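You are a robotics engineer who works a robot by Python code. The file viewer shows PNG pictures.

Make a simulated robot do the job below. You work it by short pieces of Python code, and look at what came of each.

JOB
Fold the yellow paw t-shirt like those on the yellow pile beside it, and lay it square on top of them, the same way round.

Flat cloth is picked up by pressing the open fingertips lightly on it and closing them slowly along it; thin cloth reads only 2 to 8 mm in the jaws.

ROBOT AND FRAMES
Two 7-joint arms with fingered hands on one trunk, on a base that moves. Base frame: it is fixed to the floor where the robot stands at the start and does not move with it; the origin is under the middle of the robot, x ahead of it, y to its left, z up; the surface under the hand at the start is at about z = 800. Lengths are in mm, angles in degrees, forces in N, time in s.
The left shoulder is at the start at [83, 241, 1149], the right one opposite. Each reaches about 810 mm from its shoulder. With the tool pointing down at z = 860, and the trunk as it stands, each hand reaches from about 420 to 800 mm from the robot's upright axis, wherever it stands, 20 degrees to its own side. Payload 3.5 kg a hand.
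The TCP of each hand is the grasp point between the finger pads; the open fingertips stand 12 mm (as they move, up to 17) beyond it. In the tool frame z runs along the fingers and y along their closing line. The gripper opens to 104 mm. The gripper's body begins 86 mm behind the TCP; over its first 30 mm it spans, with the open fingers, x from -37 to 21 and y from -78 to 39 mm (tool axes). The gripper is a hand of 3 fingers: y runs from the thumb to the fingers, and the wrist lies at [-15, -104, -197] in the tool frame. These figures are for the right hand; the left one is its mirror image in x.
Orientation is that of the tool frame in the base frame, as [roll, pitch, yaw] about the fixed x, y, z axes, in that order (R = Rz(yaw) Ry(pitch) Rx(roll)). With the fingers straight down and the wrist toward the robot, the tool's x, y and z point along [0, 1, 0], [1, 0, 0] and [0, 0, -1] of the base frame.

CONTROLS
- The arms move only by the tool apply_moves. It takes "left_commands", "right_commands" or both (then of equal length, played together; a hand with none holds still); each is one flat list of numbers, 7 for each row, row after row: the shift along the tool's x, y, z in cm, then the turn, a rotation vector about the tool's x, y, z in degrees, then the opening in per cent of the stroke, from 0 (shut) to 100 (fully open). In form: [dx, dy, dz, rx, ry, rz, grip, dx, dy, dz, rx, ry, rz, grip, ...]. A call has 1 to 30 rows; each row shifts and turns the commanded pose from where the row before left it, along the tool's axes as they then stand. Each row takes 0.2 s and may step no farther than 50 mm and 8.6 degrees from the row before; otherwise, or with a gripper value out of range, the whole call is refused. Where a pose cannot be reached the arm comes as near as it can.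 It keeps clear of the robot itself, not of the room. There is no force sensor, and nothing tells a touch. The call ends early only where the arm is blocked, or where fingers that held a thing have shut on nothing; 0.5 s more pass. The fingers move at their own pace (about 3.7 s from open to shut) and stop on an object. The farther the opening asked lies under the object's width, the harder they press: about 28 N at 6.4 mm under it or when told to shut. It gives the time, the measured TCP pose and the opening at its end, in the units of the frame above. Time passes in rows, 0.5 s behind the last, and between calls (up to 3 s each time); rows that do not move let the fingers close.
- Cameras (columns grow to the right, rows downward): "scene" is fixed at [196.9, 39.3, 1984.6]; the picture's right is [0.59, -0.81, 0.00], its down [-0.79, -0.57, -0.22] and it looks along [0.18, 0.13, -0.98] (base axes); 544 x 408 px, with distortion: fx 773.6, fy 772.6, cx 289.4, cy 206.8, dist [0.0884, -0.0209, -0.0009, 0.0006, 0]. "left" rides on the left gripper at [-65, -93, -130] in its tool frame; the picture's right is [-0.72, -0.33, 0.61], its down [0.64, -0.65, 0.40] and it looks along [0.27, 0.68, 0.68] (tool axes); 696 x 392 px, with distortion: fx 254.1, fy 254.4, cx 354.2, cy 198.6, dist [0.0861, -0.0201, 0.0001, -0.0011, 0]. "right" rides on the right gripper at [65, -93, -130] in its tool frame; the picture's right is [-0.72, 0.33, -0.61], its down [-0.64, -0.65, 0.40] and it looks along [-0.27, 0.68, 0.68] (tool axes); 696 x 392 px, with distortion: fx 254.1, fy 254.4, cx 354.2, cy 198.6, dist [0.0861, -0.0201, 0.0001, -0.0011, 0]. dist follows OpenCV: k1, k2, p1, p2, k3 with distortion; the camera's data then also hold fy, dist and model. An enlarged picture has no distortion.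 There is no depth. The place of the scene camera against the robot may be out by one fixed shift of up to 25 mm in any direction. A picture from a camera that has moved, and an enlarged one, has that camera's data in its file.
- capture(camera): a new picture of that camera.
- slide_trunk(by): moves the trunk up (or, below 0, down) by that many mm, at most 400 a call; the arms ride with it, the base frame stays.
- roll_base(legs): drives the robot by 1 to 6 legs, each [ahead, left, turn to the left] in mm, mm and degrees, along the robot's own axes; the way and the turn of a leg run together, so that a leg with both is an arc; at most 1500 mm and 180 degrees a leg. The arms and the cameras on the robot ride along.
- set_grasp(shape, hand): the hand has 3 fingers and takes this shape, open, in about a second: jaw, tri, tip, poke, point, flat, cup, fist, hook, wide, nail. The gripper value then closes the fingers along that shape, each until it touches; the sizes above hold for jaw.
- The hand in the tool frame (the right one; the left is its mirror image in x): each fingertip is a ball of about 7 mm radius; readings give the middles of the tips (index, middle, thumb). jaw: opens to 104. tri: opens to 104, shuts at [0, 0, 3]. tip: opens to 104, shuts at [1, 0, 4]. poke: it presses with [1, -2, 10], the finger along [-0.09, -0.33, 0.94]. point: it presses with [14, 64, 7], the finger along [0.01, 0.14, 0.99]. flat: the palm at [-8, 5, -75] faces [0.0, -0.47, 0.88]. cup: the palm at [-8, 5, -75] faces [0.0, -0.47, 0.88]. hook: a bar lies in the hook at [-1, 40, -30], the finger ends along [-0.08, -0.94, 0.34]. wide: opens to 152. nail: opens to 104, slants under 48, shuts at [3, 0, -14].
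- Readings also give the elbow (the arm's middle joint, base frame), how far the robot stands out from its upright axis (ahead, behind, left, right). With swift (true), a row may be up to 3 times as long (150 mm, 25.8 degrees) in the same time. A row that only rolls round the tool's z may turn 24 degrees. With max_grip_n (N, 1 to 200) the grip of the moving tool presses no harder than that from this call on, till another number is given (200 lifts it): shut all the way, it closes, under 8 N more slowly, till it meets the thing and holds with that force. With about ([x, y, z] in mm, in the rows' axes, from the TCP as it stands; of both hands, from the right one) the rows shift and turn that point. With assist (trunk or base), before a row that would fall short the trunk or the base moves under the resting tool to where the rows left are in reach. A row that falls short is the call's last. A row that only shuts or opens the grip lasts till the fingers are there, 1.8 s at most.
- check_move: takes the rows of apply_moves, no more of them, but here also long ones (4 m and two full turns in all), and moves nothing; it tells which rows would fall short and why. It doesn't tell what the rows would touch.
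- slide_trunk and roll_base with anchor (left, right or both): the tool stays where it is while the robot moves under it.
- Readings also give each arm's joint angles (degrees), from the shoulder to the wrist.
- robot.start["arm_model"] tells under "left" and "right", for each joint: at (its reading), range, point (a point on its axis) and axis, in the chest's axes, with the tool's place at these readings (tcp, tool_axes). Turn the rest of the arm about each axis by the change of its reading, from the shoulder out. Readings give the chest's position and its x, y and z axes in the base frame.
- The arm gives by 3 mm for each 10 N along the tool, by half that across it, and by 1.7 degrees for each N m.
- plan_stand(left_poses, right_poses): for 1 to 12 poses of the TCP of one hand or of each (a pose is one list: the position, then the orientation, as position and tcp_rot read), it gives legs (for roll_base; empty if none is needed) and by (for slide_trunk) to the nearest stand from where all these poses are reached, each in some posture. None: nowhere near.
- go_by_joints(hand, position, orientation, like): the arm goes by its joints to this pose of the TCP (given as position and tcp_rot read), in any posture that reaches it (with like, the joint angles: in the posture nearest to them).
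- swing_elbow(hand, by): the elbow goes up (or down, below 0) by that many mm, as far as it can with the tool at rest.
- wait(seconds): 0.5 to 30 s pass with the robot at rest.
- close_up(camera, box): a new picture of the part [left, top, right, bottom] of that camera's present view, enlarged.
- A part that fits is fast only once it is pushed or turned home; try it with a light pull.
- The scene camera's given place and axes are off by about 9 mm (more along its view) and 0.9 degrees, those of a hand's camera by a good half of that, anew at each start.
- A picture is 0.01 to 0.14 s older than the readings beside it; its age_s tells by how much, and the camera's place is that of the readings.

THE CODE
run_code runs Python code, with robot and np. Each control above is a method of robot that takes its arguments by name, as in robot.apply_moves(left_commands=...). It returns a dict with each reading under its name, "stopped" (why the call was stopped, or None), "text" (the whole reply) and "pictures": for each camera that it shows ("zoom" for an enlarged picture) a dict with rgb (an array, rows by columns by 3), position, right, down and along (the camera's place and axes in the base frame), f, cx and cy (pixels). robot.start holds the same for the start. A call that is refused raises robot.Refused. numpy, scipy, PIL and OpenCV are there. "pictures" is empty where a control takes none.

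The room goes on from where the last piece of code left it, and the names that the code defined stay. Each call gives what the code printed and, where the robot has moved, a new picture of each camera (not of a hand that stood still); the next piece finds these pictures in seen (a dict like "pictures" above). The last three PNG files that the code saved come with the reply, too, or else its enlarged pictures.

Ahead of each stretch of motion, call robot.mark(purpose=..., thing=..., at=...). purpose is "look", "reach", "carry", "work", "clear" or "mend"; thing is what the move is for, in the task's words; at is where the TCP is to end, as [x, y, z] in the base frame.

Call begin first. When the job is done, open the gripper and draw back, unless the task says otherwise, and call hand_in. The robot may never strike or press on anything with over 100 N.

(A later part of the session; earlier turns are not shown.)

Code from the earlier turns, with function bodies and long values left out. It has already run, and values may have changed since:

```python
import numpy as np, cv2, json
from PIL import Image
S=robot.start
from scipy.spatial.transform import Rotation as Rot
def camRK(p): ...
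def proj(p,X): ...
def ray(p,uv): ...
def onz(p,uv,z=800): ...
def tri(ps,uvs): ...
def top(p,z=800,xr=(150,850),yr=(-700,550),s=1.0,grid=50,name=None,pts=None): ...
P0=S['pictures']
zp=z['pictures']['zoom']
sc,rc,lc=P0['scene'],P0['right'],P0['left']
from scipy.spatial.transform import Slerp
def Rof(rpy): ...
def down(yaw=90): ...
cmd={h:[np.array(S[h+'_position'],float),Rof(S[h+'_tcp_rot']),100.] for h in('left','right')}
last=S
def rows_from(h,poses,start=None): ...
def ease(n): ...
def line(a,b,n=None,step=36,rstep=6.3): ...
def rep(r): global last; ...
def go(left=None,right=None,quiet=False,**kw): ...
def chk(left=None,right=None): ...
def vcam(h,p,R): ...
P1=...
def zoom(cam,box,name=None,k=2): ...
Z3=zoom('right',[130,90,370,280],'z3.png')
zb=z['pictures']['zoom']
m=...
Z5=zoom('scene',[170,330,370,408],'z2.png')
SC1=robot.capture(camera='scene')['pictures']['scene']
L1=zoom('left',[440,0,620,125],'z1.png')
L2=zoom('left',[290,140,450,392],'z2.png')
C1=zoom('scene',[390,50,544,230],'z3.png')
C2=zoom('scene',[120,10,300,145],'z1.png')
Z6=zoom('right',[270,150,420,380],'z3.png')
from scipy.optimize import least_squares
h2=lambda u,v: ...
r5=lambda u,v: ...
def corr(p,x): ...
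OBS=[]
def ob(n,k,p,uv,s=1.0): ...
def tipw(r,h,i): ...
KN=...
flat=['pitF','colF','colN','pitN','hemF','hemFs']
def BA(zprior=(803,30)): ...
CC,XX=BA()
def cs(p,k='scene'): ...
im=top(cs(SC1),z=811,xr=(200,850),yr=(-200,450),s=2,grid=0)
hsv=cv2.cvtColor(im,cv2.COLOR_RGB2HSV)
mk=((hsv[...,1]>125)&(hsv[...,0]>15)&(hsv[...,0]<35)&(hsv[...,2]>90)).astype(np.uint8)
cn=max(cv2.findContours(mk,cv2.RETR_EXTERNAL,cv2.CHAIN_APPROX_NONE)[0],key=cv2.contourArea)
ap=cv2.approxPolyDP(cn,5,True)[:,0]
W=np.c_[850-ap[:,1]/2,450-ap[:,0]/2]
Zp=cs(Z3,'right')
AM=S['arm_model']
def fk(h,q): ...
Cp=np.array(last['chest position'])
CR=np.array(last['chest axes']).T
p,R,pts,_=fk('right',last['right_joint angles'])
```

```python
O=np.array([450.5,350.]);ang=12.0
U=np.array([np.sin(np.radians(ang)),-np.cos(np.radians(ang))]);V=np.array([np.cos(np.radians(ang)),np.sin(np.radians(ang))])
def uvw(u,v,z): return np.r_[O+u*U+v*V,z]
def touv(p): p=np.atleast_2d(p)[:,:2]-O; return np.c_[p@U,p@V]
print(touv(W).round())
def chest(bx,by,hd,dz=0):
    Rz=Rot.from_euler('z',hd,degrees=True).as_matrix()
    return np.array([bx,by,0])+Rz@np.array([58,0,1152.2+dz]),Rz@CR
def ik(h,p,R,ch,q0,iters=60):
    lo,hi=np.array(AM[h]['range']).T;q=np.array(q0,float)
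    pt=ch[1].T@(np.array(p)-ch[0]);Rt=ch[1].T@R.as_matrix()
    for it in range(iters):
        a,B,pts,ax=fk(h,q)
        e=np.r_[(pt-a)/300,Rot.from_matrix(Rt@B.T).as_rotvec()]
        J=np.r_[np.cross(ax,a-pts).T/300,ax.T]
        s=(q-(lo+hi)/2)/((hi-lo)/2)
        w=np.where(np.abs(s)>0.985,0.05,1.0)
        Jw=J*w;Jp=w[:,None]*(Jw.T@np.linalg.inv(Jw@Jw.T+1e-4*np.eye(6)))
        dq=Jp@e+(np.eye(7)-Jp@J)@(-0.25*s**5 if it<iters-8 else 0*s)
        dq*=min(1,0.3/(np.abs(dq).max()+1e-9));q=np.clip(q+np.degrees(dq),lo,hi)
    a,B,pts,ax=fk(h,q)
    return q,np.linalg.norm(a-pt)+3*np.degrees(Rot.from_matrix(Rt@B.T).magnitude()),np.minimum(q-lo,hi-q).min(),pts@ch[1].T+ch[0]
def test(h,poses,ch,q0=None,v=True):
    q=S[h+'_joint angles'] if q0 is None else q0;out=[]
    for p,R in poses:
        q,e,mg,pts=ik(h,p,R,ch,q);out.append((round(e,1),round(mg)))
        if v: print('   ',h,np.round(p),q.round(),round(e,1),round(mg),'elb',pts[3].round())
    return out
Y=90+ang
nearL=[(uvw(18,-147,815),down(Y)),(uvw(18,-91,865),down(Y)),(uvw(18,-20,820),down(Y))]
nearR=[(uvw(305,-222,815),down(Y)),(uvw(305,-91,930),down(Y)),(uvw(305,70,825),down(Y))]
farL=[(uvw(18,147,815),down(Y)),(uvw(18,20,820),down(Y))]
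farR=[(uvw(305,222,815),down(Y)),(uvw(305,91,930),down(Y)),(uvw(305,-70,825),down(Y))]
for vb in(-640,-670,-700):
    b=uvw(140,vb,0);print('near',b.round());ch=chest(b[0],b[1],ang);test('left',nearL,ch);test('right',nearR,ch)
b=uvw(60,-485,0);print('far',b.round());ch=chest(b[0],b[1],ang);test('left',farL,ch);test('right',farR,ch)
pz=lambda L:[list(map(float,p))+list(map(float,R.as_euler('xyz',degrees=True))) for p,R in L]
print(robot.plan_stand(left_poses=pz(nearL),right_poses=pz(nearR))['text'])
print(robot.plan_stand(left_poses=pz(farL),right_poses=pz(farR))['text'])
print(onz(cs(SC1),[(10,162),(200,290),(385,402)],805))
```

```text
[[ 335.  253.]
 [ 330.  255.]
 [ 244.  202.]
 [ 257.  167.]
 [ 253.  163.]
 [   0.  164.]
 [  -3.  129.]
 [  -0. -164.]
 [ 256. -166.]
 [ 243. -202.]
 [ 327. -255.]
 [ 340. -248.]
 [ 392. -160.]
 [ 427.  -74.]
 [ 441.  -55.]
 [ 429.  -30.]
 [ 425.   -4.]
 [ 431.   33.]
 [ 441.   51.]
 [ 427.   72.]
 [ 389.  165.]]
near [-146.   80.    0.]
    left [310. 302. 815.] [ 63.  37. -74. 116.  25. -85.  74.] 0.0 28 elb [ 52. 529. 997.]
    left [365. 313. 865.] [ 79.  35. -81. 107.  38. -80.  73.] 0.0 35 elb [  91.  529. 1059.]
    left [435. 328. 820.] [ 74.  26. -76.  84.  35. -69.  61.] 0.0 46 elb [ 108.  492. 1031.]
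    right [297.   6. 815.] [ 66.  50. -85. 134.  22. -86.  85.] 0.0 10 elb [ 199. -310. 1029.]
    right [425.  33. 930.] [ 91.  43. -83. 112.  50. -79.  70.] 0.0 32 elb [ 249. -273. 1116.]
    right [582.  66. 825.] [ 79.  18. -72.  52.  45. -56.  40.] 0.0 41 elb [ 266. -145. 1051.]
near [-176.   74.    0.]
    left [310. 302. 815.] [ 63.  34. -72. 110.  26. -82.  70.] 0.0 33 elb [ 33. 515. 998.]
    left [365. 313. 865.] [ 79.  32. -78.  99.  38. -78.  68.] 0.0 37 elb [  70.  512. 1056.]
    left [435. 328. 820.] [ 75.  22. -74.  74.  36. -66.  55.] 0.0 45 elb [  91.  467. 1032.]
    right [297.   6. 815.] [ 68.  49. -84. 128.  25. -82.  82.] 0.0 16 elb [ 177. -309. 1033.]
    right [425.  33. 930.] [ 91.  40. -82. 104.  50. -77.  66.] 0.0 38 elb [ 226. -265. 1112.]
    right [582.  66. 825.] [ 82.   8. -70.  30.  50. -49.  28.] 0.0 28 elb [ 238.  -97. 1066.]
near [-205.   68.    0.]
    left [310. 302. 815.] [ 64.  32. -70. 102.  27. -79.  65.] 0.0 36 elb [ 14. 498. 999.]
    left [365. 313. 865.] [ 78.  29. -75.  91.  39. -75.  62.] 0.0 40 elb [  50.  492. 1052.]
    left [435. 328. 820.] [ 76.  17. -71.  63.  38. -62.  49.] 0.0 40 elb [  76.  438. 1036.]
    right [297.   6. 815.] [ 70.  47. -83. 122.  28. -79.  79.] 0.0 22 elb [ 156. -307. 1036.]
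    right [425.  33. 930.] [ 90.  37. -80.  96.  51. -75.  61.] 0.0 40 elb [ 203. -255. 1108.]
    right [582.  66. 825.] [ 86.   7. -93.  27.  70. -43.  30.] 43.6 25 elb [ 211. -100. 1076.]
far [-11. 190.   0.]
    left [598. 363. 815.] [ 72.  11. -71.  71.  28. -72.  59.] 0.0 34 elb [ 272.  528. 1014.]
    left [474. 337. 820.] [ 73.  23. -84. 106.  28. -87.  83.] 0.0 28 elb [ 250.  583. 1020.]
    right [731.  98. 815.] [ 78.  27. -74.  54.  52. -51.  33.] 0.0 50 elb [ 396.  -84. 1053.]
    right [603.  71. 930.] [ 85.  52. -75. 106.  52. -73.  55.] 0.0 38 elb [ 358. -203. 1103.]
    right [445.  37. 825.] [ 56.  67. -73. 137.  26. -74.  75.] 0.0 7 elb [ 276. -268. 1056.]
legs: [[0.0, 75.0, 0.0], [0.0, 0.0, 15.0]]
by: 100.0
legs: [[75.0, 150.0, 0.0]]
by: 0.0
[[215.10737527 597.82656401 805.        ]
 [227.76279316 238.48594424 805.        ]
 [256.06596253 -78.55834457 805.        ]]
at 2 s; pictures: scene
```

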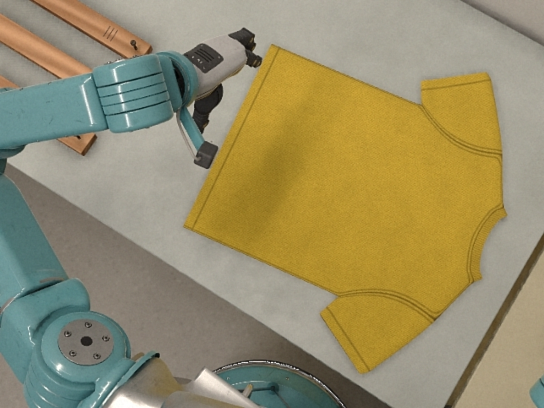

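```python
def sync(r):
    for h in('left','right'):
        cmd[h][0]=np.array(r[h+'_position'],float);cmd[h][1]=Rof(r[h+'_tcp_rot'])
def leg_to(x,y,hd):
    bx,by,bh=last['robot x, y, heading'];d=np.array([x-bx,y-by]);th=hd-bh
    a=np.radians(bh+th/2);l=np.array([[np.cos(a),np.sin(a)],[-np.sin(a),np.cos(a)]])@d/np.sinc(np.radians(th/2)/np.pi)
    return [float(l[0]),float(l[1]),float(th)]
lg=leg_to(-152,95,12);print(lg)
robot.mark(purpose='reach',thing='near sleeve and hem corner of the yellow paw t-shirt',at=list(uvw(315,-232,850)))
r=robot.roll_base(legs=[lg]);sync(r);rep(r);print(r['text'])
```

```text
[-146.38814182273313, 110.98337738440962, 12.0]
t 4.3 stopped None
  left [210.2, 509.0, 1050.8] [180.0, 0.0, 102.0] w 103.7 err [0. 0. 0.] q [61.5, 71.4, -22.6, 131.3, 71.6, -96.5, 46.2] elb [-85.0, 647.0, 1103.0]
  right [311.2, -68.7, 1010.4] [179.8, -0.1, 42.2] w 103.7 err [0. 0. 0.] q [135.5, 45.7, -115.9, 132.9, 84.6, -103.2, 139.5] elb [208.0, -273.0, 1271.0]
  base [-158.9, 98.0, 12.2] chest [-93.0, 110.9, 1152.2]
clock: 4.3
left_position: [210.2, 509.0, 1050.8]
left_tcp_rot: [180.0, 0.0, 102.0]
left_width: 103.7
left_shape: jaw
left_fingertips: [[-5.6, 57.4, 3.1], [10.9, 59.2, 3.9], [-0.1, -58.9, 1.4]]
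left_joint angles: [61.5, 71.4, -22.6, 131.3, 71.6, -96.5, 46.2]
left_elbow: [-85.0, 647.0, 1103.0]
right_position: [311.2, -68.7, 1010.4]
right_tcp_rot: [179.8, -0.1, 42.2]
right_width: 103.7
right_shape: jaw
right_fingertips: [[5.8, 58.0, 3.2], [-11.4, 58.9, 4.1], [0.2, -59.7, 2.4]]
right_joint angles: [135.5, 45.7, -115.9, 132.9, 84.6, -103.2, 139.5]
right_elbow: [208.0, -273.0, 1271.0]
trunk travel left (down, up): [-246.0, 508.0]
robot x, y, heading: [-158.9, 98.0, 12.2]
stands out: [520.0, 240.0, 600.0, 510.0]
chest position: [-93.0, 110.9, 1152.2]
chest axes: [[0.9629, 0.206, -0.1743], [-0.2092, 0.9779, -0.0002], [0.1704, 0.0367, 0.9847]]
at 4 s; pictures: scene, right, left
```

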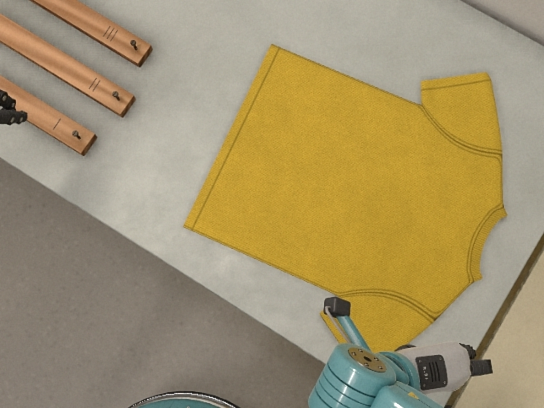

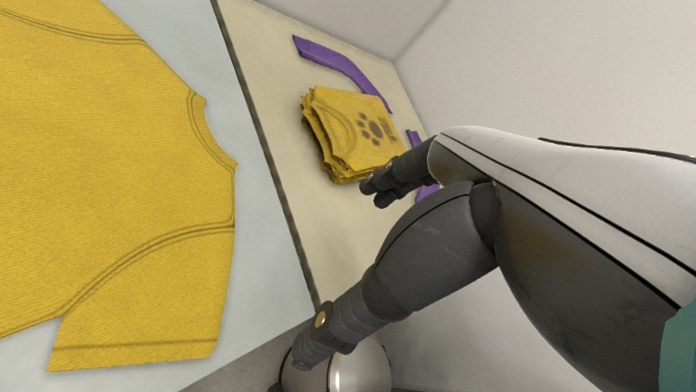

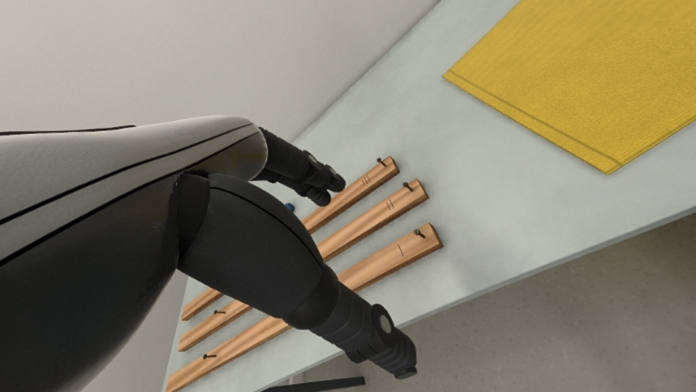

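```python
P2=dict(seen)
R2a=zoom('right',[280,60,420,200],'z1.png')
R2b=zoom('right',[20,70,260,392],'z2.png')
R2c=zoom('right',[240,290,420,392],'z3.png')
```

```text
at 4 s; pictures: z1.png, z2.png, z3.png
```

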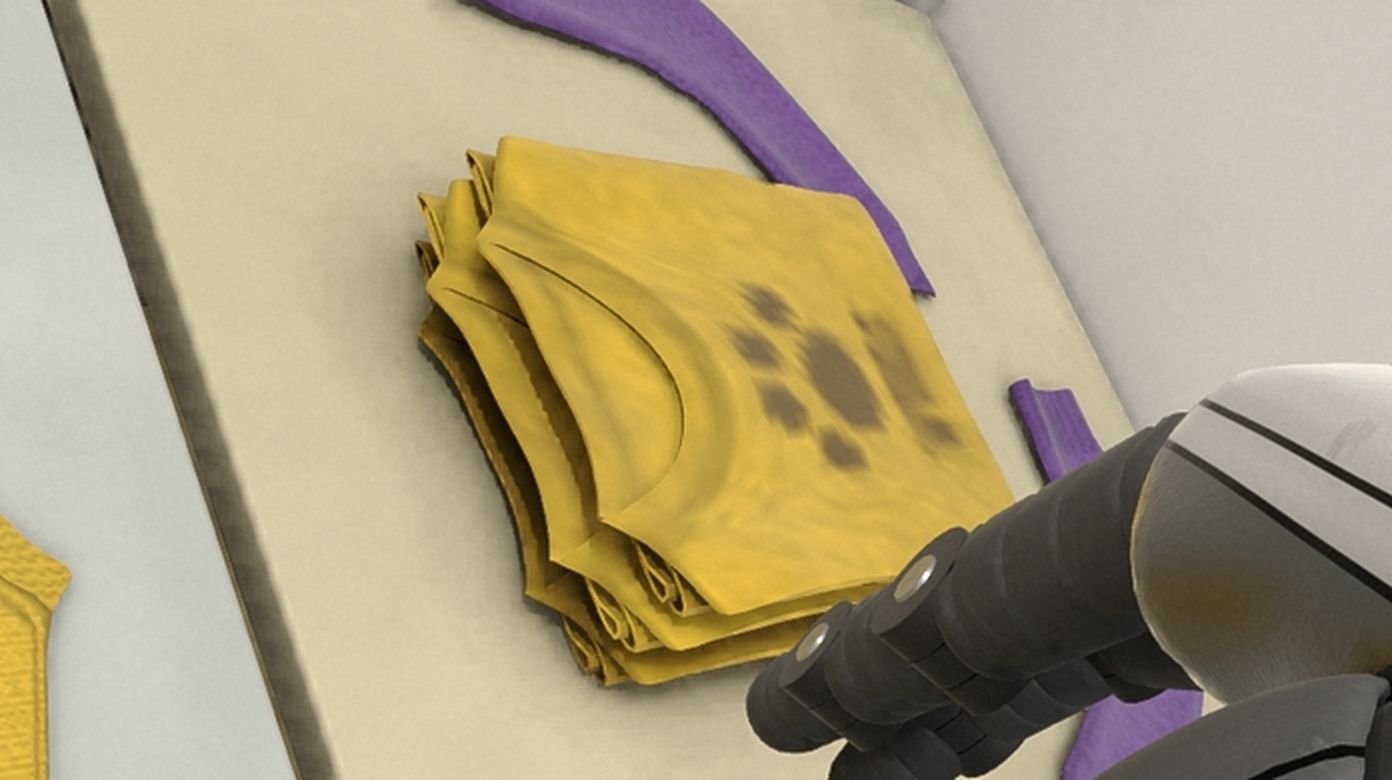

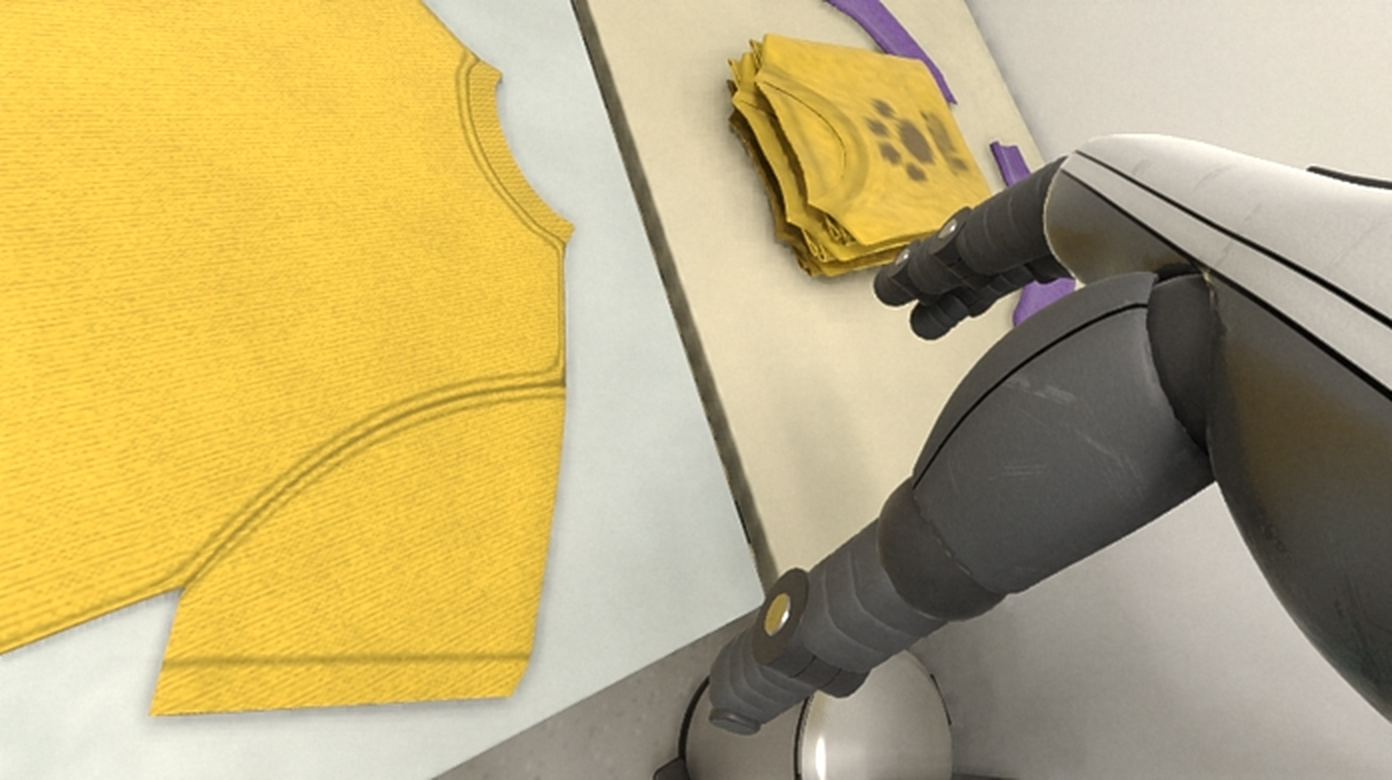

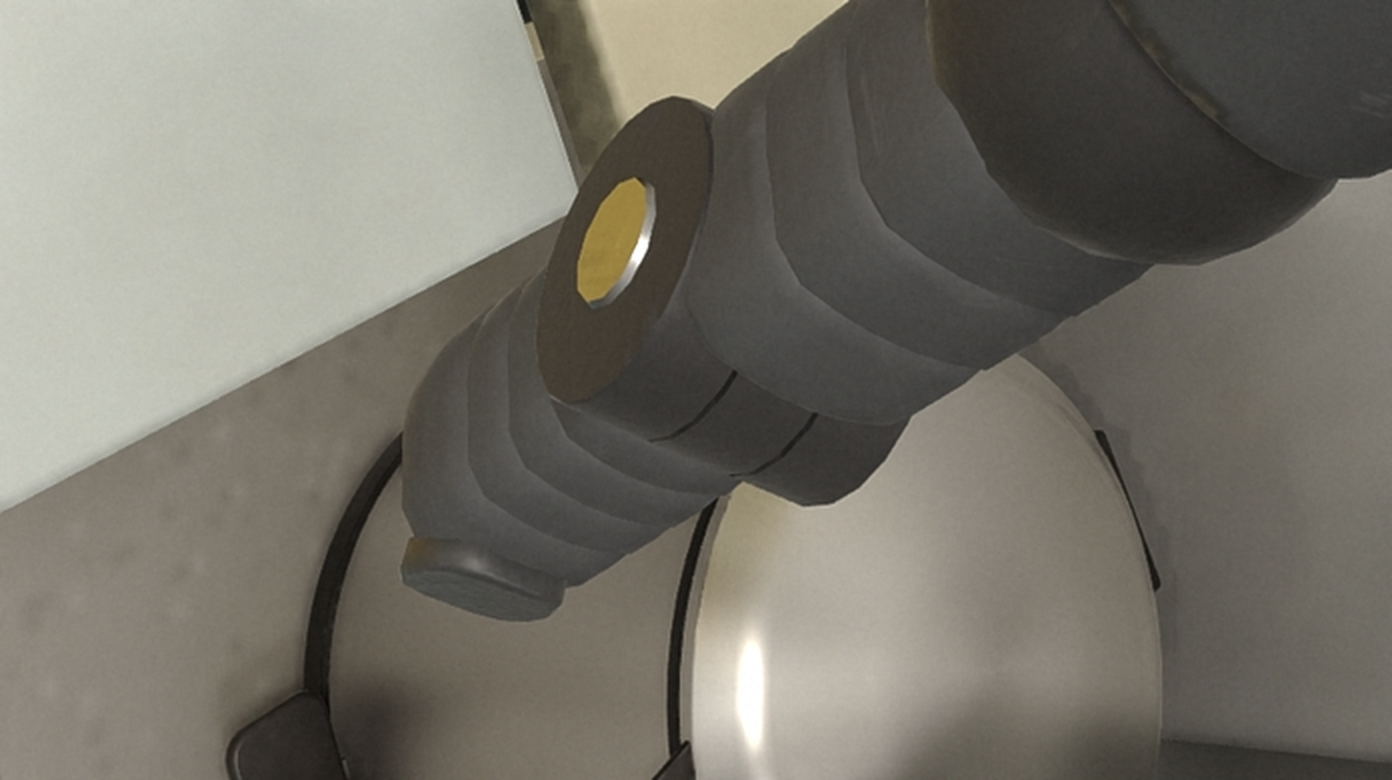

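```python
L3=zoom('left',[360,50,660,260],'z1.png')
C3=zoom('scene',[50,20,330,240],'z2.png')
C4=zoom('scene',[300,190,544,390],'z3.png')
```

```text
at 4 s; pictures: z1.png, z2.png, z3.png
```

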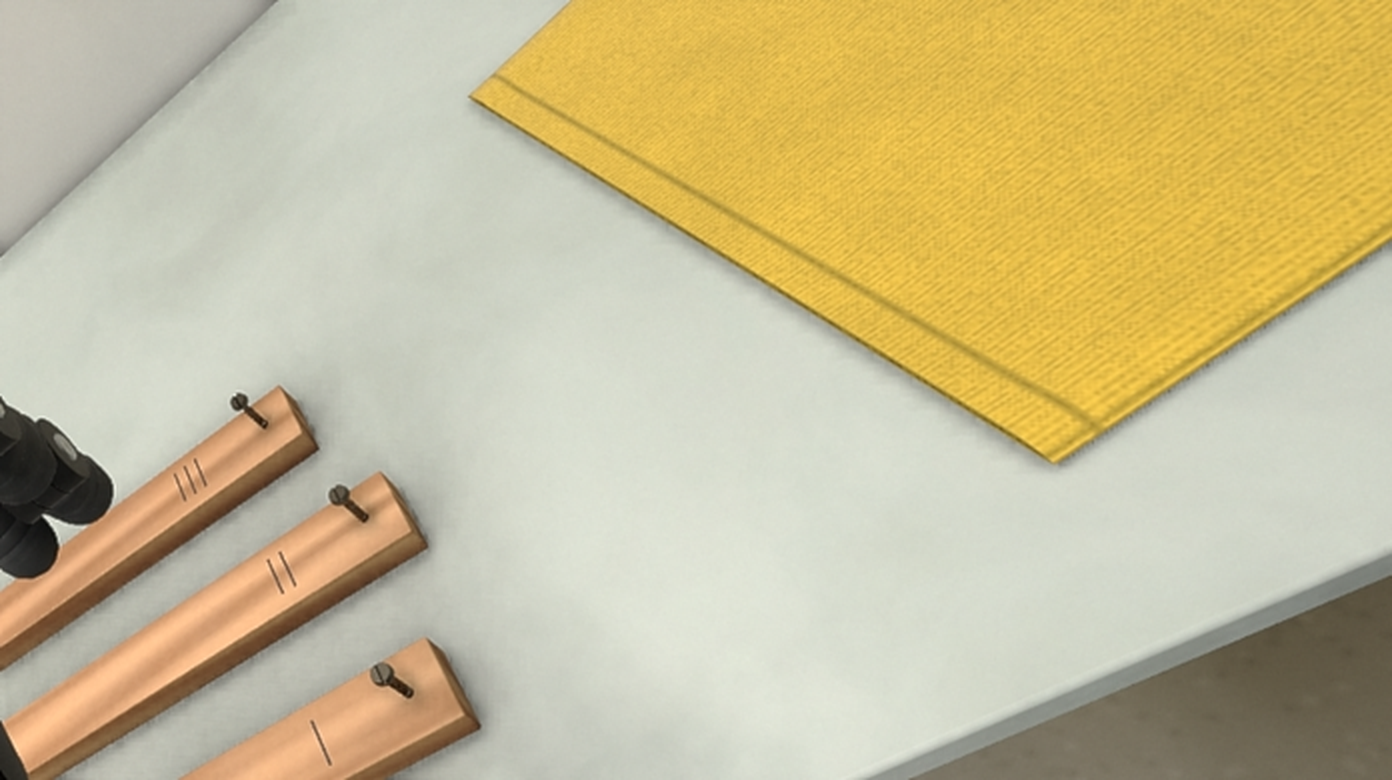

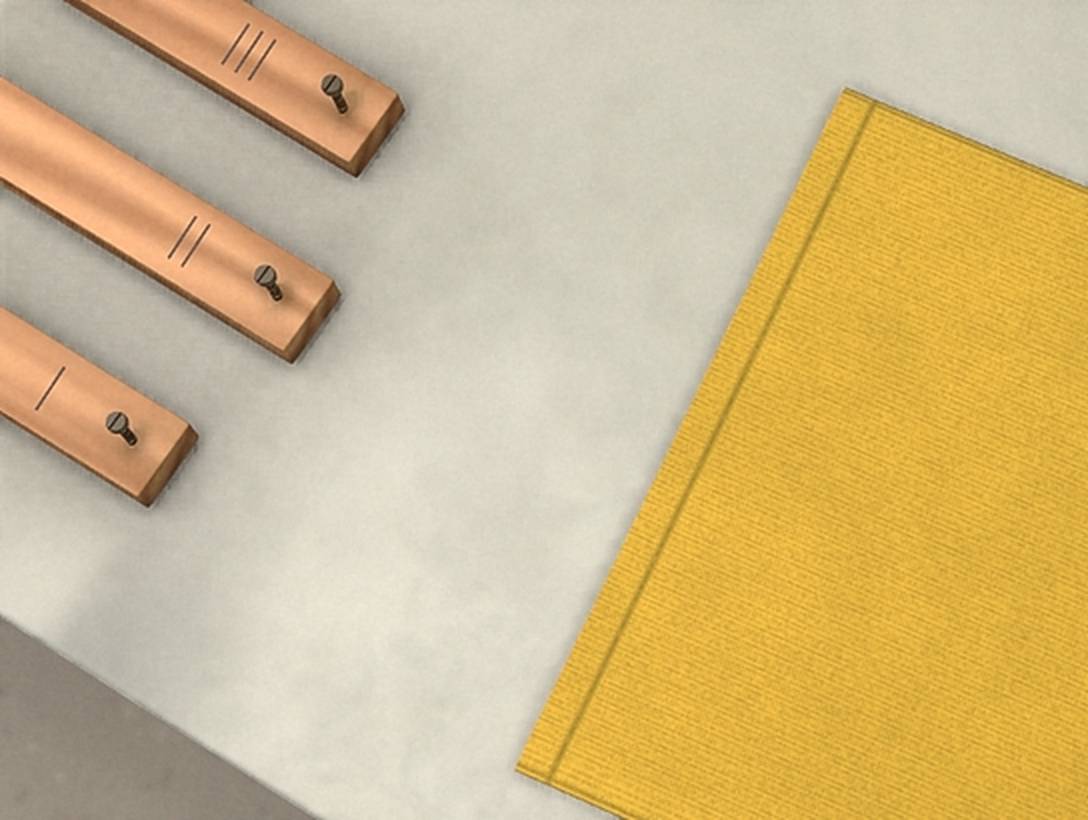

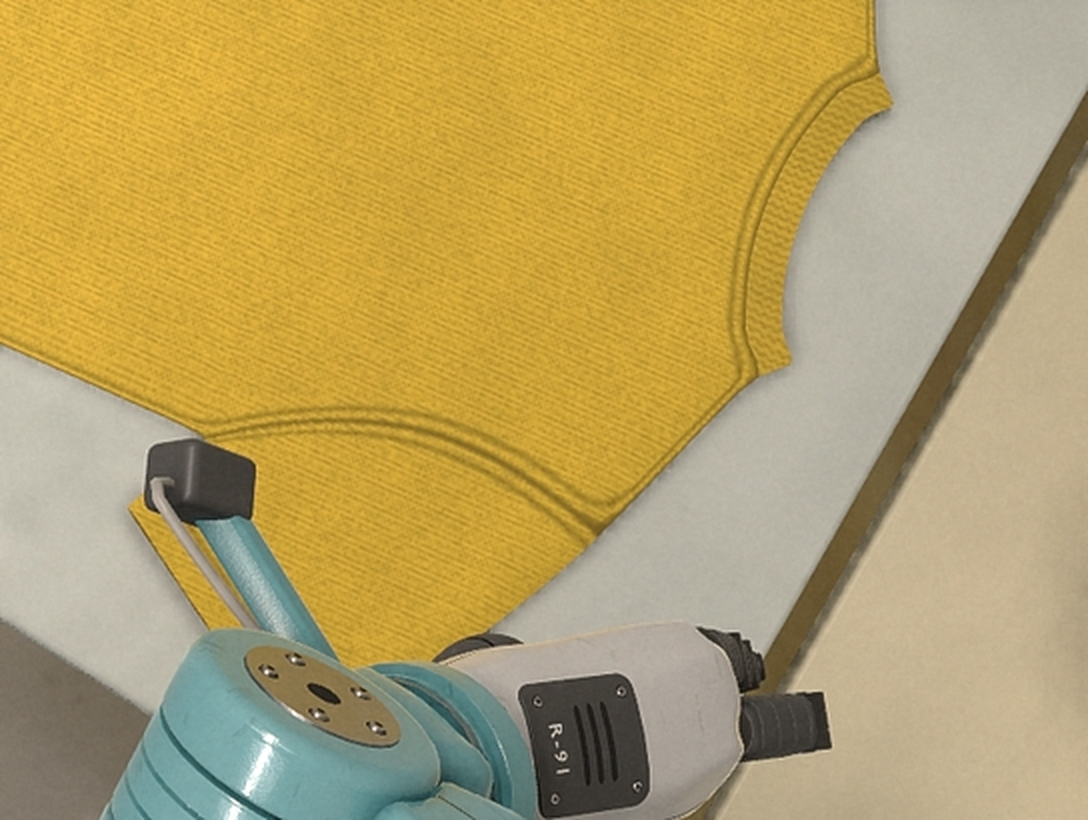

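```python
for n,a,b in [('hemF',(469,97),(846,88)),('hemFs',(497,74),(876,100)),('hemN',(1056,463),(515,769)),('screw',(240,402),(333,85)),('screw2',(339,495),(266,276)),('screw3',(381,675),(117,422)),('plank3',(319,449),(359,177)),('plank2',(428,547),(294,363)),('plank1',(481,725),(151,507))]:
    ob(n,'left',L3,h2(*a));ob(n,'scene',C3,h2(*b))
for n,a,b in [('colF',(502,73),(893,107)),('colN',(574,227),(792,366)),('shN',(565,385),(600,533)),('slvLowN',(149,715),(130,510))]:
    ob(n,'right',R2b,h2(*a),1.2);ob(n,'scene',C4,h2(*b),1.2)
ob('pitN','right',R2b,h2(183,589));ob('pitN','scene',Z5,h2(917,132),1.5);ob('slvLowN','scene',Z5,h2(815,228),1.5)
ob('slvUpN','right',R2b,h2(514,695));ob('slvUpN','scene',Z5,h2(1033,552),1.5)
for i,a in enumerate([(767,305),(754,347),(784,405),(843,448),(839,380),(941,433)]): ob(f'paw{i}','right',R2a,h2(*a),2)
ob('sockT2','right',R2a,h2(935,294))
for n,a,b in [('pColF',(477,239),(305,275)),('pColN',(601,519),(515,613)),('pColF2',(427,284),(271,329)),('pColN2',(551,558),(479,654)),('pColN3',(526,594),(478,665)),('pHemF',(467,150),(304,140)),('pShF',(503,139),(340,120)),('pShN',(725,615),(705,686)),('pFoldF',(856,198),(866,56)),('sock2',(1008,387),(1085,177))]:
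    ob(n,'right',R2a,h2(*a),1.5);ob(n,'right',Z3,h2(*b),1.5)
flat+=['hemN']
KN=[(k,p,X,uv,6) for k,p,X,uv,s in KN]
CC,XX=BA()
pc=cs(R2c,'right')
print('bin base',onz(pc,[h2(305,690),h2(330,540),h2(402,435),h2(228,750)],0).round())
for zz in(250,300,350,400): print(zz,onz(pc,[h2(670,690),h2(715,500),h2(1020,355),h2(1160,650)],zz)[:,:2].round().tolist())
print('wall/floor',onz(pc,[h2(1165,742),h2(1390,765)],0).round())
```

```text
cost 21.343027689744844 zt 805.5354445554302 +- 2.47703433614997
{'left': array([ 3.34,  2.09, 13.04,  0.19,  0.18, -0.07]), 'right': array([ 0.73,  0.54,  1.69,  0.11, -0.11, -0.36]), 'scene': array([ -4.41, -11.51,   5.44,   0.17,   0.17,  -0.4 ])}
colF [597.9 -74.9 805.7]
colN [493.1 -96.  805.6]
hemF [620.5 388.6 805. ]
hemFs [621.8 373.7 806.3]
hemN [294.1 322.8 805.7]
pColF [ 588.6 -222.7  855.8]
pColF2 [ 586.8 -216.4  833.9]
pColN [ 489.9 -234.8  854.4]
pColN2 [ 487.5 -229.2  834.1]
pColN3 [ 488.7 -234.2  811.2]
pFoldF [ 651.1 -426.   864.6]
pHemF [ 632.  -236.9  850.1]
pShF [ 629.9 -243.5  860.8]
pShN [ 454.  -266.7  859.9]
paw0 [ 583.7 -346.1  860.7]
paw1 [ 560.8 -326.2  862.9]
paw2 [ 536.4 -328.2  864. ]
paw3 [ 521.4 -351.   863.9]
paw4 [ 554.9 -370.3  860.8]
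paw5 [ 538.5 -419.6  861. ]
pitF [674.6 131.9 805.2]
pitN [344.6  65.6 805.3]
plank1 [295.3 518.4 802.7]
plank2 [381.3 509.1 801.2]
plank3 [464.8 538.6 801.8]
screw [481.8 555.6 844.8]
screw2 [398.  525.3 844.9]
screw3 [312.4 536.2 844.1]
shF [678.3 -15.7 805.5]
shN [399.7 -72.5 804.7]
slvLow [705.1 154.6 809.3]
slvLowN [306.1  73.2 814.2]
slvUpN [269.  -25.  813.2]
sock2 [ 622.8 -589.8  806.5]
sockC [ 824.8 -282.5  807.6]
sockT [ 643.8 -513.4  818. ]
sockT2 [ 668.4 -549.9  812.1]
stLow [692.9 146.1 807.9]
stUp [772.5  65.5 806.1]
bin base [[  21. -401.    0.]
 [  78. -430.    0.]
 [ 108. -481.    0.]
 [  15. -358.    0.]]
250 [[7.0, -455.0], [64.0, -502.0], [47.0, -700.0], [-108.0, -727.0]]
300 [[23.0, -427.0], [77.0, -471.0], [61.0, -658.0], [-85.0, -684.0]]
350 [[40.0, -399.0], [90.0, -440.0], [75.0, -616.0], [-62.0, -641.0]]
400 [[56.0, -371.0], [103.0, -410.0], [89.0, -574.0], [-40.0, -597.0]]
wall/floor [[ -266.  -923.     0.]
 [ -375. -1110.     0.]]
at 4 s; pictures: none, as the robot has not moved
```

```python
O=np.array([457.3,355.7]);ang=11.35;Y=90+ang
U=np.array([np.sin(np.radians(ang)),-np.cos(np.radians(ang))]);V=np.array([np.cos(np.radians(ang)),np.sin(np.radians(ang))])
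for n in['hemN','hemF','pitN','pitF','slvLowN','slvUpN','slvLow','shN','shF','colN','colF']: print(n,touv(XX[n]).round(1))
def tl(yaw,t): return down(yaw)*Rot.from_euler('x',-t,degrees=True)   # t>0: thumb lower, fingers point away from the wrist
def bez(a,b,c1,c2,n,gs=1.0):
    p,R,g=a;q,Q,g2=b;sl=Slerp([0,1],Rot.concatenate([R,Q]));p=np.array(p,float);q=np.array(q,float)
    tt=np.linspace(0,1,400)[:,None];B=(1-tt)**3*p+3*tt*(1-tt)**2*np.array(c1)+3*tt**2*(1-tt)*np.array(c2)+tt**3*q
    s=np.r_[0,np.cumsum(np.linalg.norm(np.diff(B,axis=0),axis=1))];s/=s[-1]
    return [(np.array([np.interp(t,s,B[:,k]) for k in range(3)]),sl(min(1,t)),g+(g2-g)*min(1,gs*(i+1)/n)) for i,t in enumerate(ease(n))]
gl=(uvw(22,-157,845),tl(Y,5),36);gr=(uvw(320,-238,845),tl(Y,5),36)
pl=bez(cmd['left'],gl,cmd['left'][0]*0.6+gl[0]*0.4+[0,0,40],gl[0]+[0,0,80],13)
pr=bez(cmd['right'],gr,cmd['right'][0]*0.6+gr[0]*0.4+[20,0,10],gr[0]+[0,0,50],13)
r=chk(pl,pr)
if 'every row' in r['text']:
    robot.mark(purpose='reach',thing='near hem corner and near sleeve of the yellow paw t-shirt',at=list(gr[0]))
    r=go(pl,pr);print(r['left_fingertips'],r['right_fingertips'])
```

```text
hemN [[   0.2 -166.5]]
hemF [[ -0.2 166.5]]
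pitN [[ 262.3 -167.6]]
pitF [[262.2 169. ]]
slvLowN [[ 247.3 -203.8]]
slvUpN [[ 336.2 -259.6]]
slvLow [[246.  203.3]]
shN [[ 408.5 -140.7]]
shF [[407.6 143.6]]
colN [[449.9 -53.8]]
colF [[449.9  53.1]]
right hand would fall short: row 9 (row 9: joint 4 at its end (1 is at the shoulder); short by 8.0 mm and 3.0 degrees; another posture of the arm reaches the last pose; with assist the robot looks for a place from which the rows are in reach)
left fingertips at the last pose, as now bent (base frame): [[366.0, 309.0, 847.0], [364.0, 326.0, 846.0], [251.0, 292.0, 838.0]]
right fingertips at the last pose, as now bent (base frame): [[343.0, 13.0, 847.0], [347.0, -4.0, 846.0], [230.0, -16.0, 838.0]]
at 4 s; pictures: scene
```

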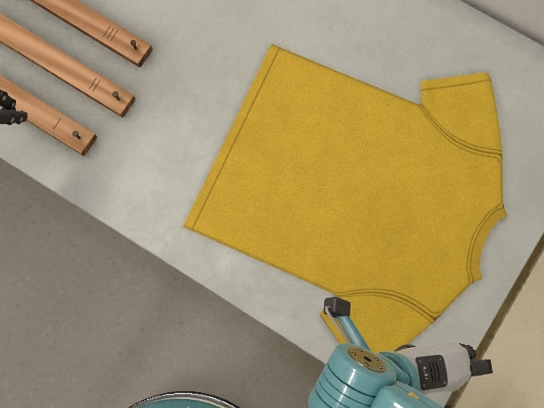

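```python
ch=(np.array(last['chest position']),np.array(last['chest axes']).T)
for t in(5,3,0):
  for yw in(0,-10):
    print(t,yw);test('right',[(uvw(320,-238,z_),tl(Y+yw,t)) for z_ in(900,845,812)],ch,last['right_joint angles'])
gr=(uvw(320,-238,835),tl(Y,4),36)
pr=bez(cmd['right'],gr,cmd['right'][0]+[40,25,-50],gr[0]+np.r_[V*35,45],13)
r=chk(pl,pr+[(uvw(320,-238,812),tl(Y,4),36)][:0])
r=chk(None,pr+[(uvw(320,-238,812),tl(Y,4),36),(uvw(320,-220,812),tl(Y,4),36),(uvw(320,-205,850),tl(Y,2),36),(uvw(320,-170,900),tl(Y,0),36),(uvw(320,-90,930),tl(Y,0),36),(uvw(320,70,820),tl(Y,0),36)])
```

```text
5 0
    right [287.  -5. 900.] [ 76.  59. -83. 144.  31. -91.  86.] 32.9 0 elb [ 191. -323. 1080.]
    right [287.  -5. 845.] [ 58.  57. -76. 143.  17. -88.  82.] 0.0 1 elb [ 166. -323. 1028.]
    right [287.  -5. 812.] [ 47.  55. -71. 139.  10. -85.  79.] 0.0 5 elb [ 146. -322.  999.]
5 -10
    right [287.  -5. 900.] [  83.   53.  -90.  144.   32. -100.  100.] 24.2 0 elb [ 214. -299. 1090.]
    right [287.  -5. 845.] [ 66.  53. -85. 142.  18. -98.  95.] 0.0 2 elb [ 191. -302. 1036.]
    right [287.  -5. 812.] [ 52.  51. -76. 138.   9. -95.  89.] 0.0 6 elb [ 163. -303.  995.]
3 0
    right [287.  -5. 900.] [ 79.  59. -84. 144.  34. -90.  87.] 22.7 0 elb [ 194. -322. 1087.]
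    right [287.  -5. 845.] [ 63.  57. -80. 142.  21. -87.  84.] 0.0 2 elb [ 175. -322. 1040.]
    right [287.  -5. 812.] [ 51.  56. -74. 139.  14. -85.  80.] 0.0 5 elb [ 155. -321. 1009.]
3 -10
    right [287.  -5. 900.] [ 86.  53. -91. 144.  36. -99. 100.] 15.6 0 elb [ 216. -299. 1098.]
    right [287.  -5. 845.] [ 69.  53. -87. 142.  22. -96.  96.] 0.0 2 elb [ 196. -301. 1045.]
    right [287.  -5. 812.] [ 56.  52. -79. 138.  14. -94.  91.] 0.0 6 elb [ 172. -303. 1007.]
0 0
    right [287.  -5. 900.] [ 83.  58. -85. 144.  40. -89.  86.] 6.6 0 elb [ 198. -320. 1096.]
    right [287.  -5. 845.] [ 67.  57. -82. 141.  27. -86.  84.] 0.0 3 elb [ 182. -320. 1051.]
    right [287.  -5. 812.] [ 56.  56. -77. 137.  20. -84.  81.] 0.0 7 elb [ 165. -319. 1020.]
0 -10
    right [287.  -5. 900.] [ 88.  54. -92. 144.  41. -96. 100.] 1.7 0 elb [ 217. -300. 1108.]
    right [287.  -5. 845.] [ 73.  53. -89. 140.  27. -94.  97.] 0.0 4 elb [ 201. -301. 1057.]
    right [287.  -5. 812.] [ 61.  52. -82. 137.  20. -93.  92.] 0.0 7 elb [ 182. -302. 1021.]
every row is in reach
left fingertips at the last pose, as now bent (base frame): [[366.0, 309.0, 847.0], [364.0, 326.0, 846.0], [251.0, 292.0, 838.0]]
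right fingertips at the last pose, as now bent (base frame): [[343.0, 13.0, 836.0], [347.0, -4.0, 835.0], [230.0, -16.0, 829.0]]
every row is in reach
right fingertips at the last pose, as now bent (base frame): [[645.0, 73.0, 817.0], [649.0, 57.0, 816.0], [531.0, 44.0, 818.0]]
at 4 s; pictures: scene
```

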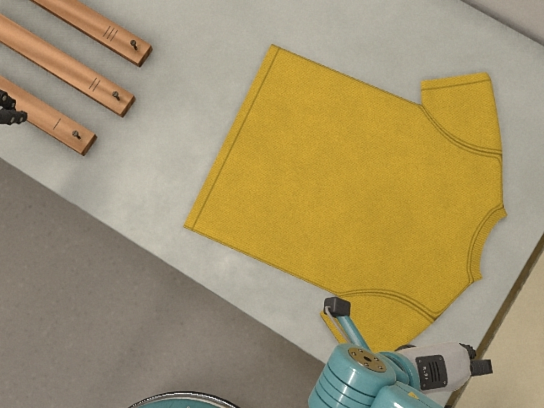

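```python
gl=(uvw(22,-157,835),tl(Y,4),36)
pl=bez(cmd['left'],gl,cmd['left'][0]*0.6+gl[0]*0.4+[0,0,40],gl[0]+[0,0,80],13)
robot.mark(purpose='reach',thing='near hem corner and near sleeve of the yellow paw t-shirt',at=list(gr[0]))
r=go(pl,pr);print(r['left_fingertips'],r['right_fingertips'])
def tips(r=None):
    r=r or last
    for h in('left','right'):
        print(' ',h,[np.r_[touv(tipw(r,h,i))[0],tipw(r,h,i)[2]].round(1).tolist() for i in range(3)],r[h+'_fingertips'])
tips()
L4=zoom('left',[320,170,520,330],'z1.png');R4=zoom('right',[180,170,380,330],'z2.png')
```

```text
t 8.0 stopped None
  left [307.7, 303.6, 835.1] [176.1, 0.2, 101.6] w 38.9 err [-0.   0.4  0.1] q [54.3, 31.6, -63.9, 119.8, 16.6, -91.7, 67.4] elb [41.0, 525.0, 963.0]
  right [287.8, -4.8, 834.9] [176.1, -0.2, 101.3] w 35.9 err [ 0.9  0.1 -0.1] q [102.4, 51.6, -126.0, 141.5, 20.9, -77.1, 108.6] elb [225.0, -293.9, 1140.0]
  base [-159.4, 98.3, 12.2] chest [-92.9, 111.0, 1151.5]
[[-6.6, 24.7, 4.6], [10.4, 26.1, 3.3], [0.4, -26.9, 3.5]] [[5.8, 26.5, 4.0], [-10.9, 26.2, 4.7], [0.0, -26.5, 2.9]]
  left [[28.1, -131.9, 832.2], [11.1, -130.7, 833.5], [21.4, -183.5, 829.8]] [[-6.6, 24.7, 4.6], [10.4, 26.1, 3.3], [0.4, -26.9, 3.5]]
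  right [[314.3, -210.4, 832.7], [331.0, -210.7, 832.0], [320.1, -263.4, 830.2]] [[5.8, 26.5, 4.0], [-10.9, 26.2, 4.7], [0.0, -26.5, 2.9]]
at 8 s; pictures: scene, right, left, z1.png, z2.png
```

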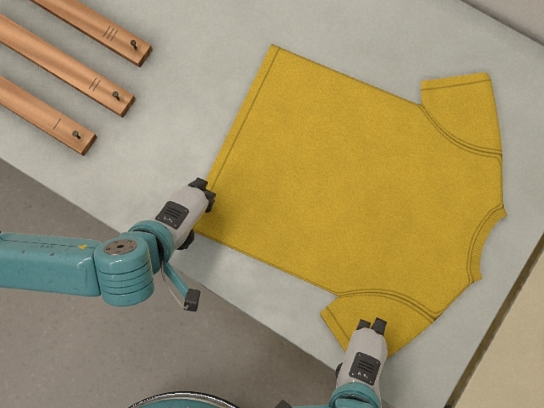

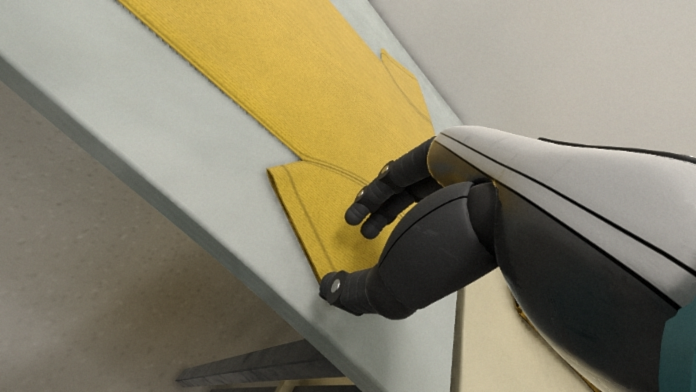

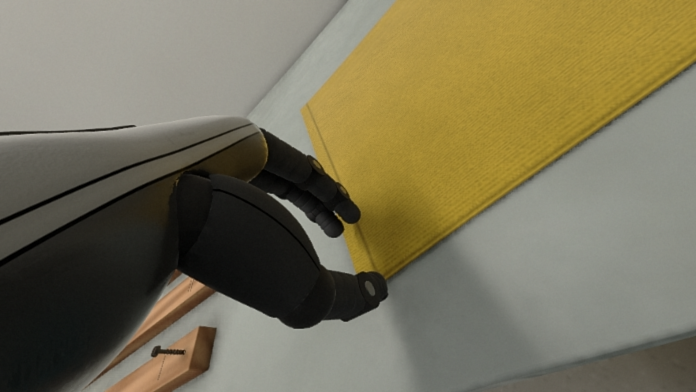

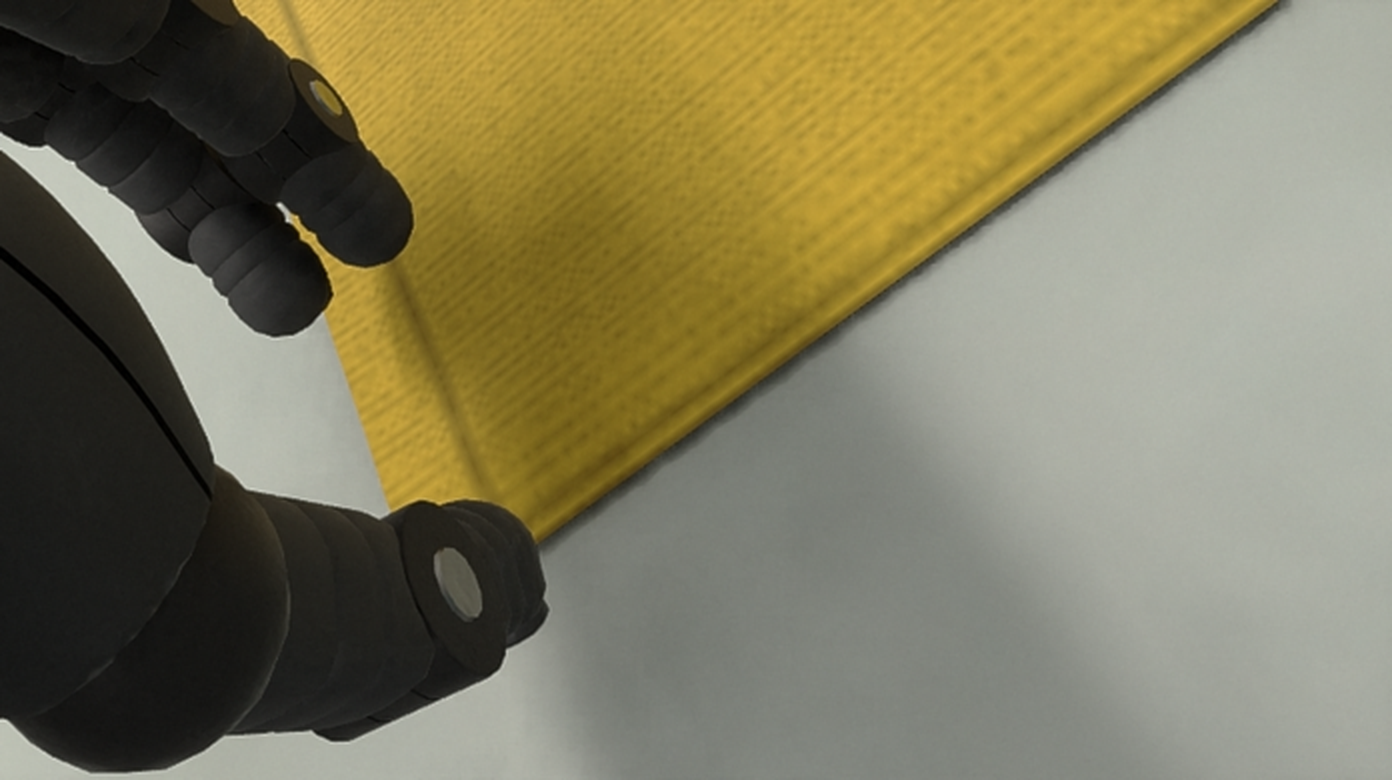

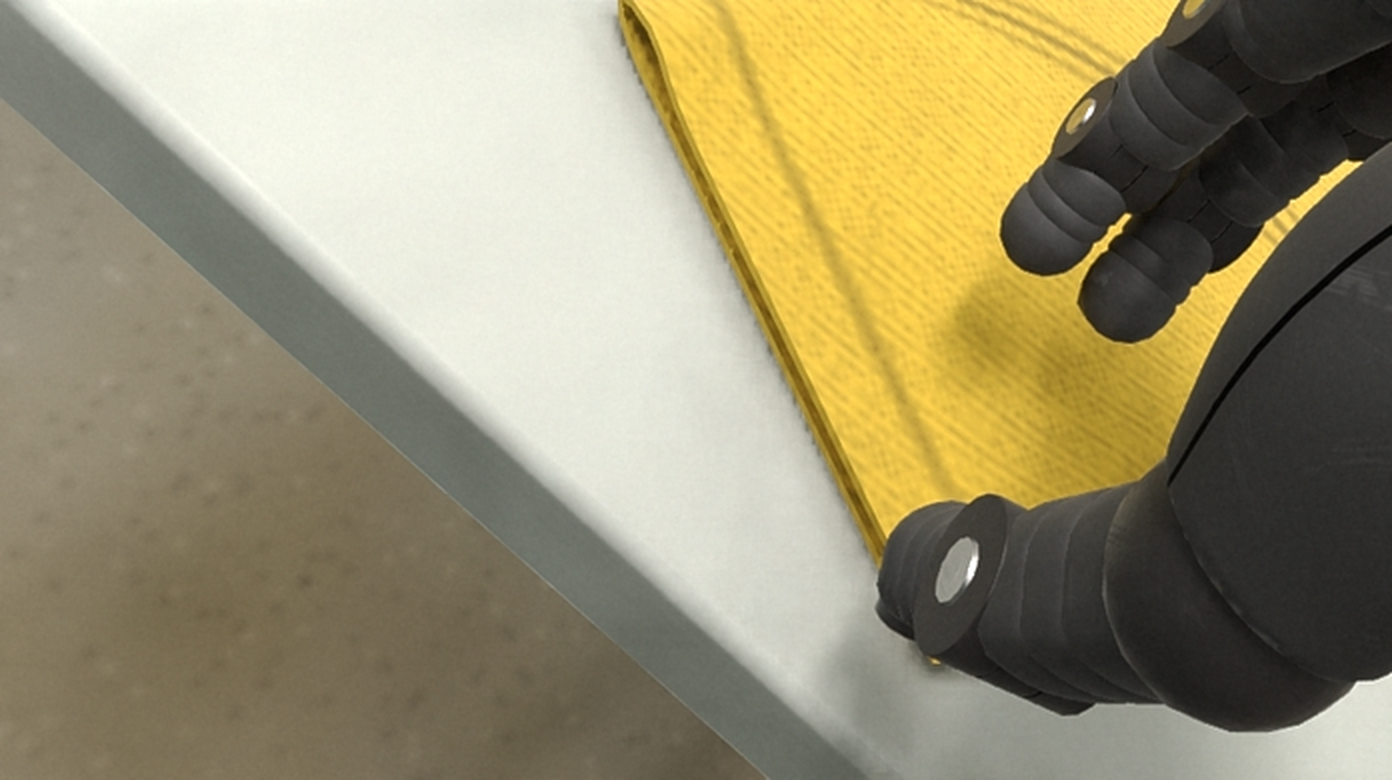

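```python
def uvz(p,k,pts,z,c=True): return touv(onz(cs(p,k) if c else p,[h2(*a) for a in pts],z)).round(1).tolist()
for c in(True,False):
    print('L side edge',uvz(L4,'left',[(540,543),(900,277),(1280,3)],803,c),'hem',uvz(L4,'left',[(325,320),(388,508)],805,c))
    print('R cuff',uvz(R4,'right',[(622,30),(760,318),(878,565),(935,664)],803,c),'table edge',uvz(R4,'right',[(50,20),(500,435),(850,750)],802,c))
    for h,p in(('left',L4),('right',R4)): print((proj(cs(p,h) if c else p,[tipw(last,h,i) for i in range(3)])*2).round().tolist())
print(touv([[262,-10]]))
```

```text
L side edge [[17.7, -166.8], [76.4, -166.4], [127.1, -166.7]] hem [[-1.8, -110.5], [-1.9, -148.8]]
R cuff [[250.4, -205.6], [291.8, -231.7], [324.7, -252.5], [338.7, -259.6]] table edge [[204.4, -256.5], [272.1, -266.9], [331.9, -275.2]]
[[386.0, 233.0], [291.0, 297.0], [487.0, 594.0]]
[[1041.0, 230.0], [1117.0, 301.0], [937.0, 568.0]]
L side edge [[16.0, -167.3], [79.1, -166.9], [133.8, -167.2]] hem [[-5.0, -106.6], [-5.1, -147.8]]
R cuff [[248.7, -206.4], [290.5, -232.3], [323.7, -252.9], [337.8, -260.0]] table edge [[202.9, -257.9], [270.9, -267.7], [331.1, -275.7]]
[[404.0, 244.0], [315.0, 304.0], [501.0, 577.0]]
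[[1048.0, 235.0], [1123.0, 306.0], [944.0, 570.0]]
[[ 320.11271621 -263.45099909]]
at 8 s; pictures: none, as the robot has not moved
```

```python
def at(h,d=(0,0,0),R=None,g=None): 
    return (cmd[h][0]+np.r_[d[0]*U+d[1]*V,d[2]],cmd[h][1] if R is None else R,cmd[h][2] if g is None else g)
r=go(line(cmd['left'],at('left',(0,0,-21)),4),line(cmd['right'],at('right',(0,0,-21)),4));tips()
```

```text
t 9.3 stopped None
  left [307.6, 303.6, 814.0] [176.1, 0.2, 101.6] w 38.9 err [-0.1  0.4  0. ] q [52.3, 31.6, -65.2, 117.7, 14.1, -88.6, 67.9] elb [34.0, 523.0, 956.0]
  right [288.1, -5.1, 814.2] [176.1, -0.2, 101.4] w 36.1 err [ 1.2 -0.2  0.2] q [95.8, 51.9, -123.5, 138.9, 16.9, -76.9, 107.4] elb [222.0, -295.0, 1118.0]
  base [-159.4, 98.3, 12.2] chest [-93.3, 111.0, 1152.1]
  left [[28.1, -132.0, 811.1], [11.1, -130.8, 812.4], [21.4, -183.6, 808.7]] [[-6.6, 24.7, 4.6], [10.4, 26.1, 3.3], [0.4, -26.9, 3.5]]
  right [[314.6, -210.2, 812.0], [331.3, -210.4, 811.3], [320.7, -263.7, 809.5]] [[5.8, 26.5, 4.0], [-10.9, 26.2, 4.7], [-0.2, -27.1, 2.9]]
at 9 s; pictures: scene, right, left
```

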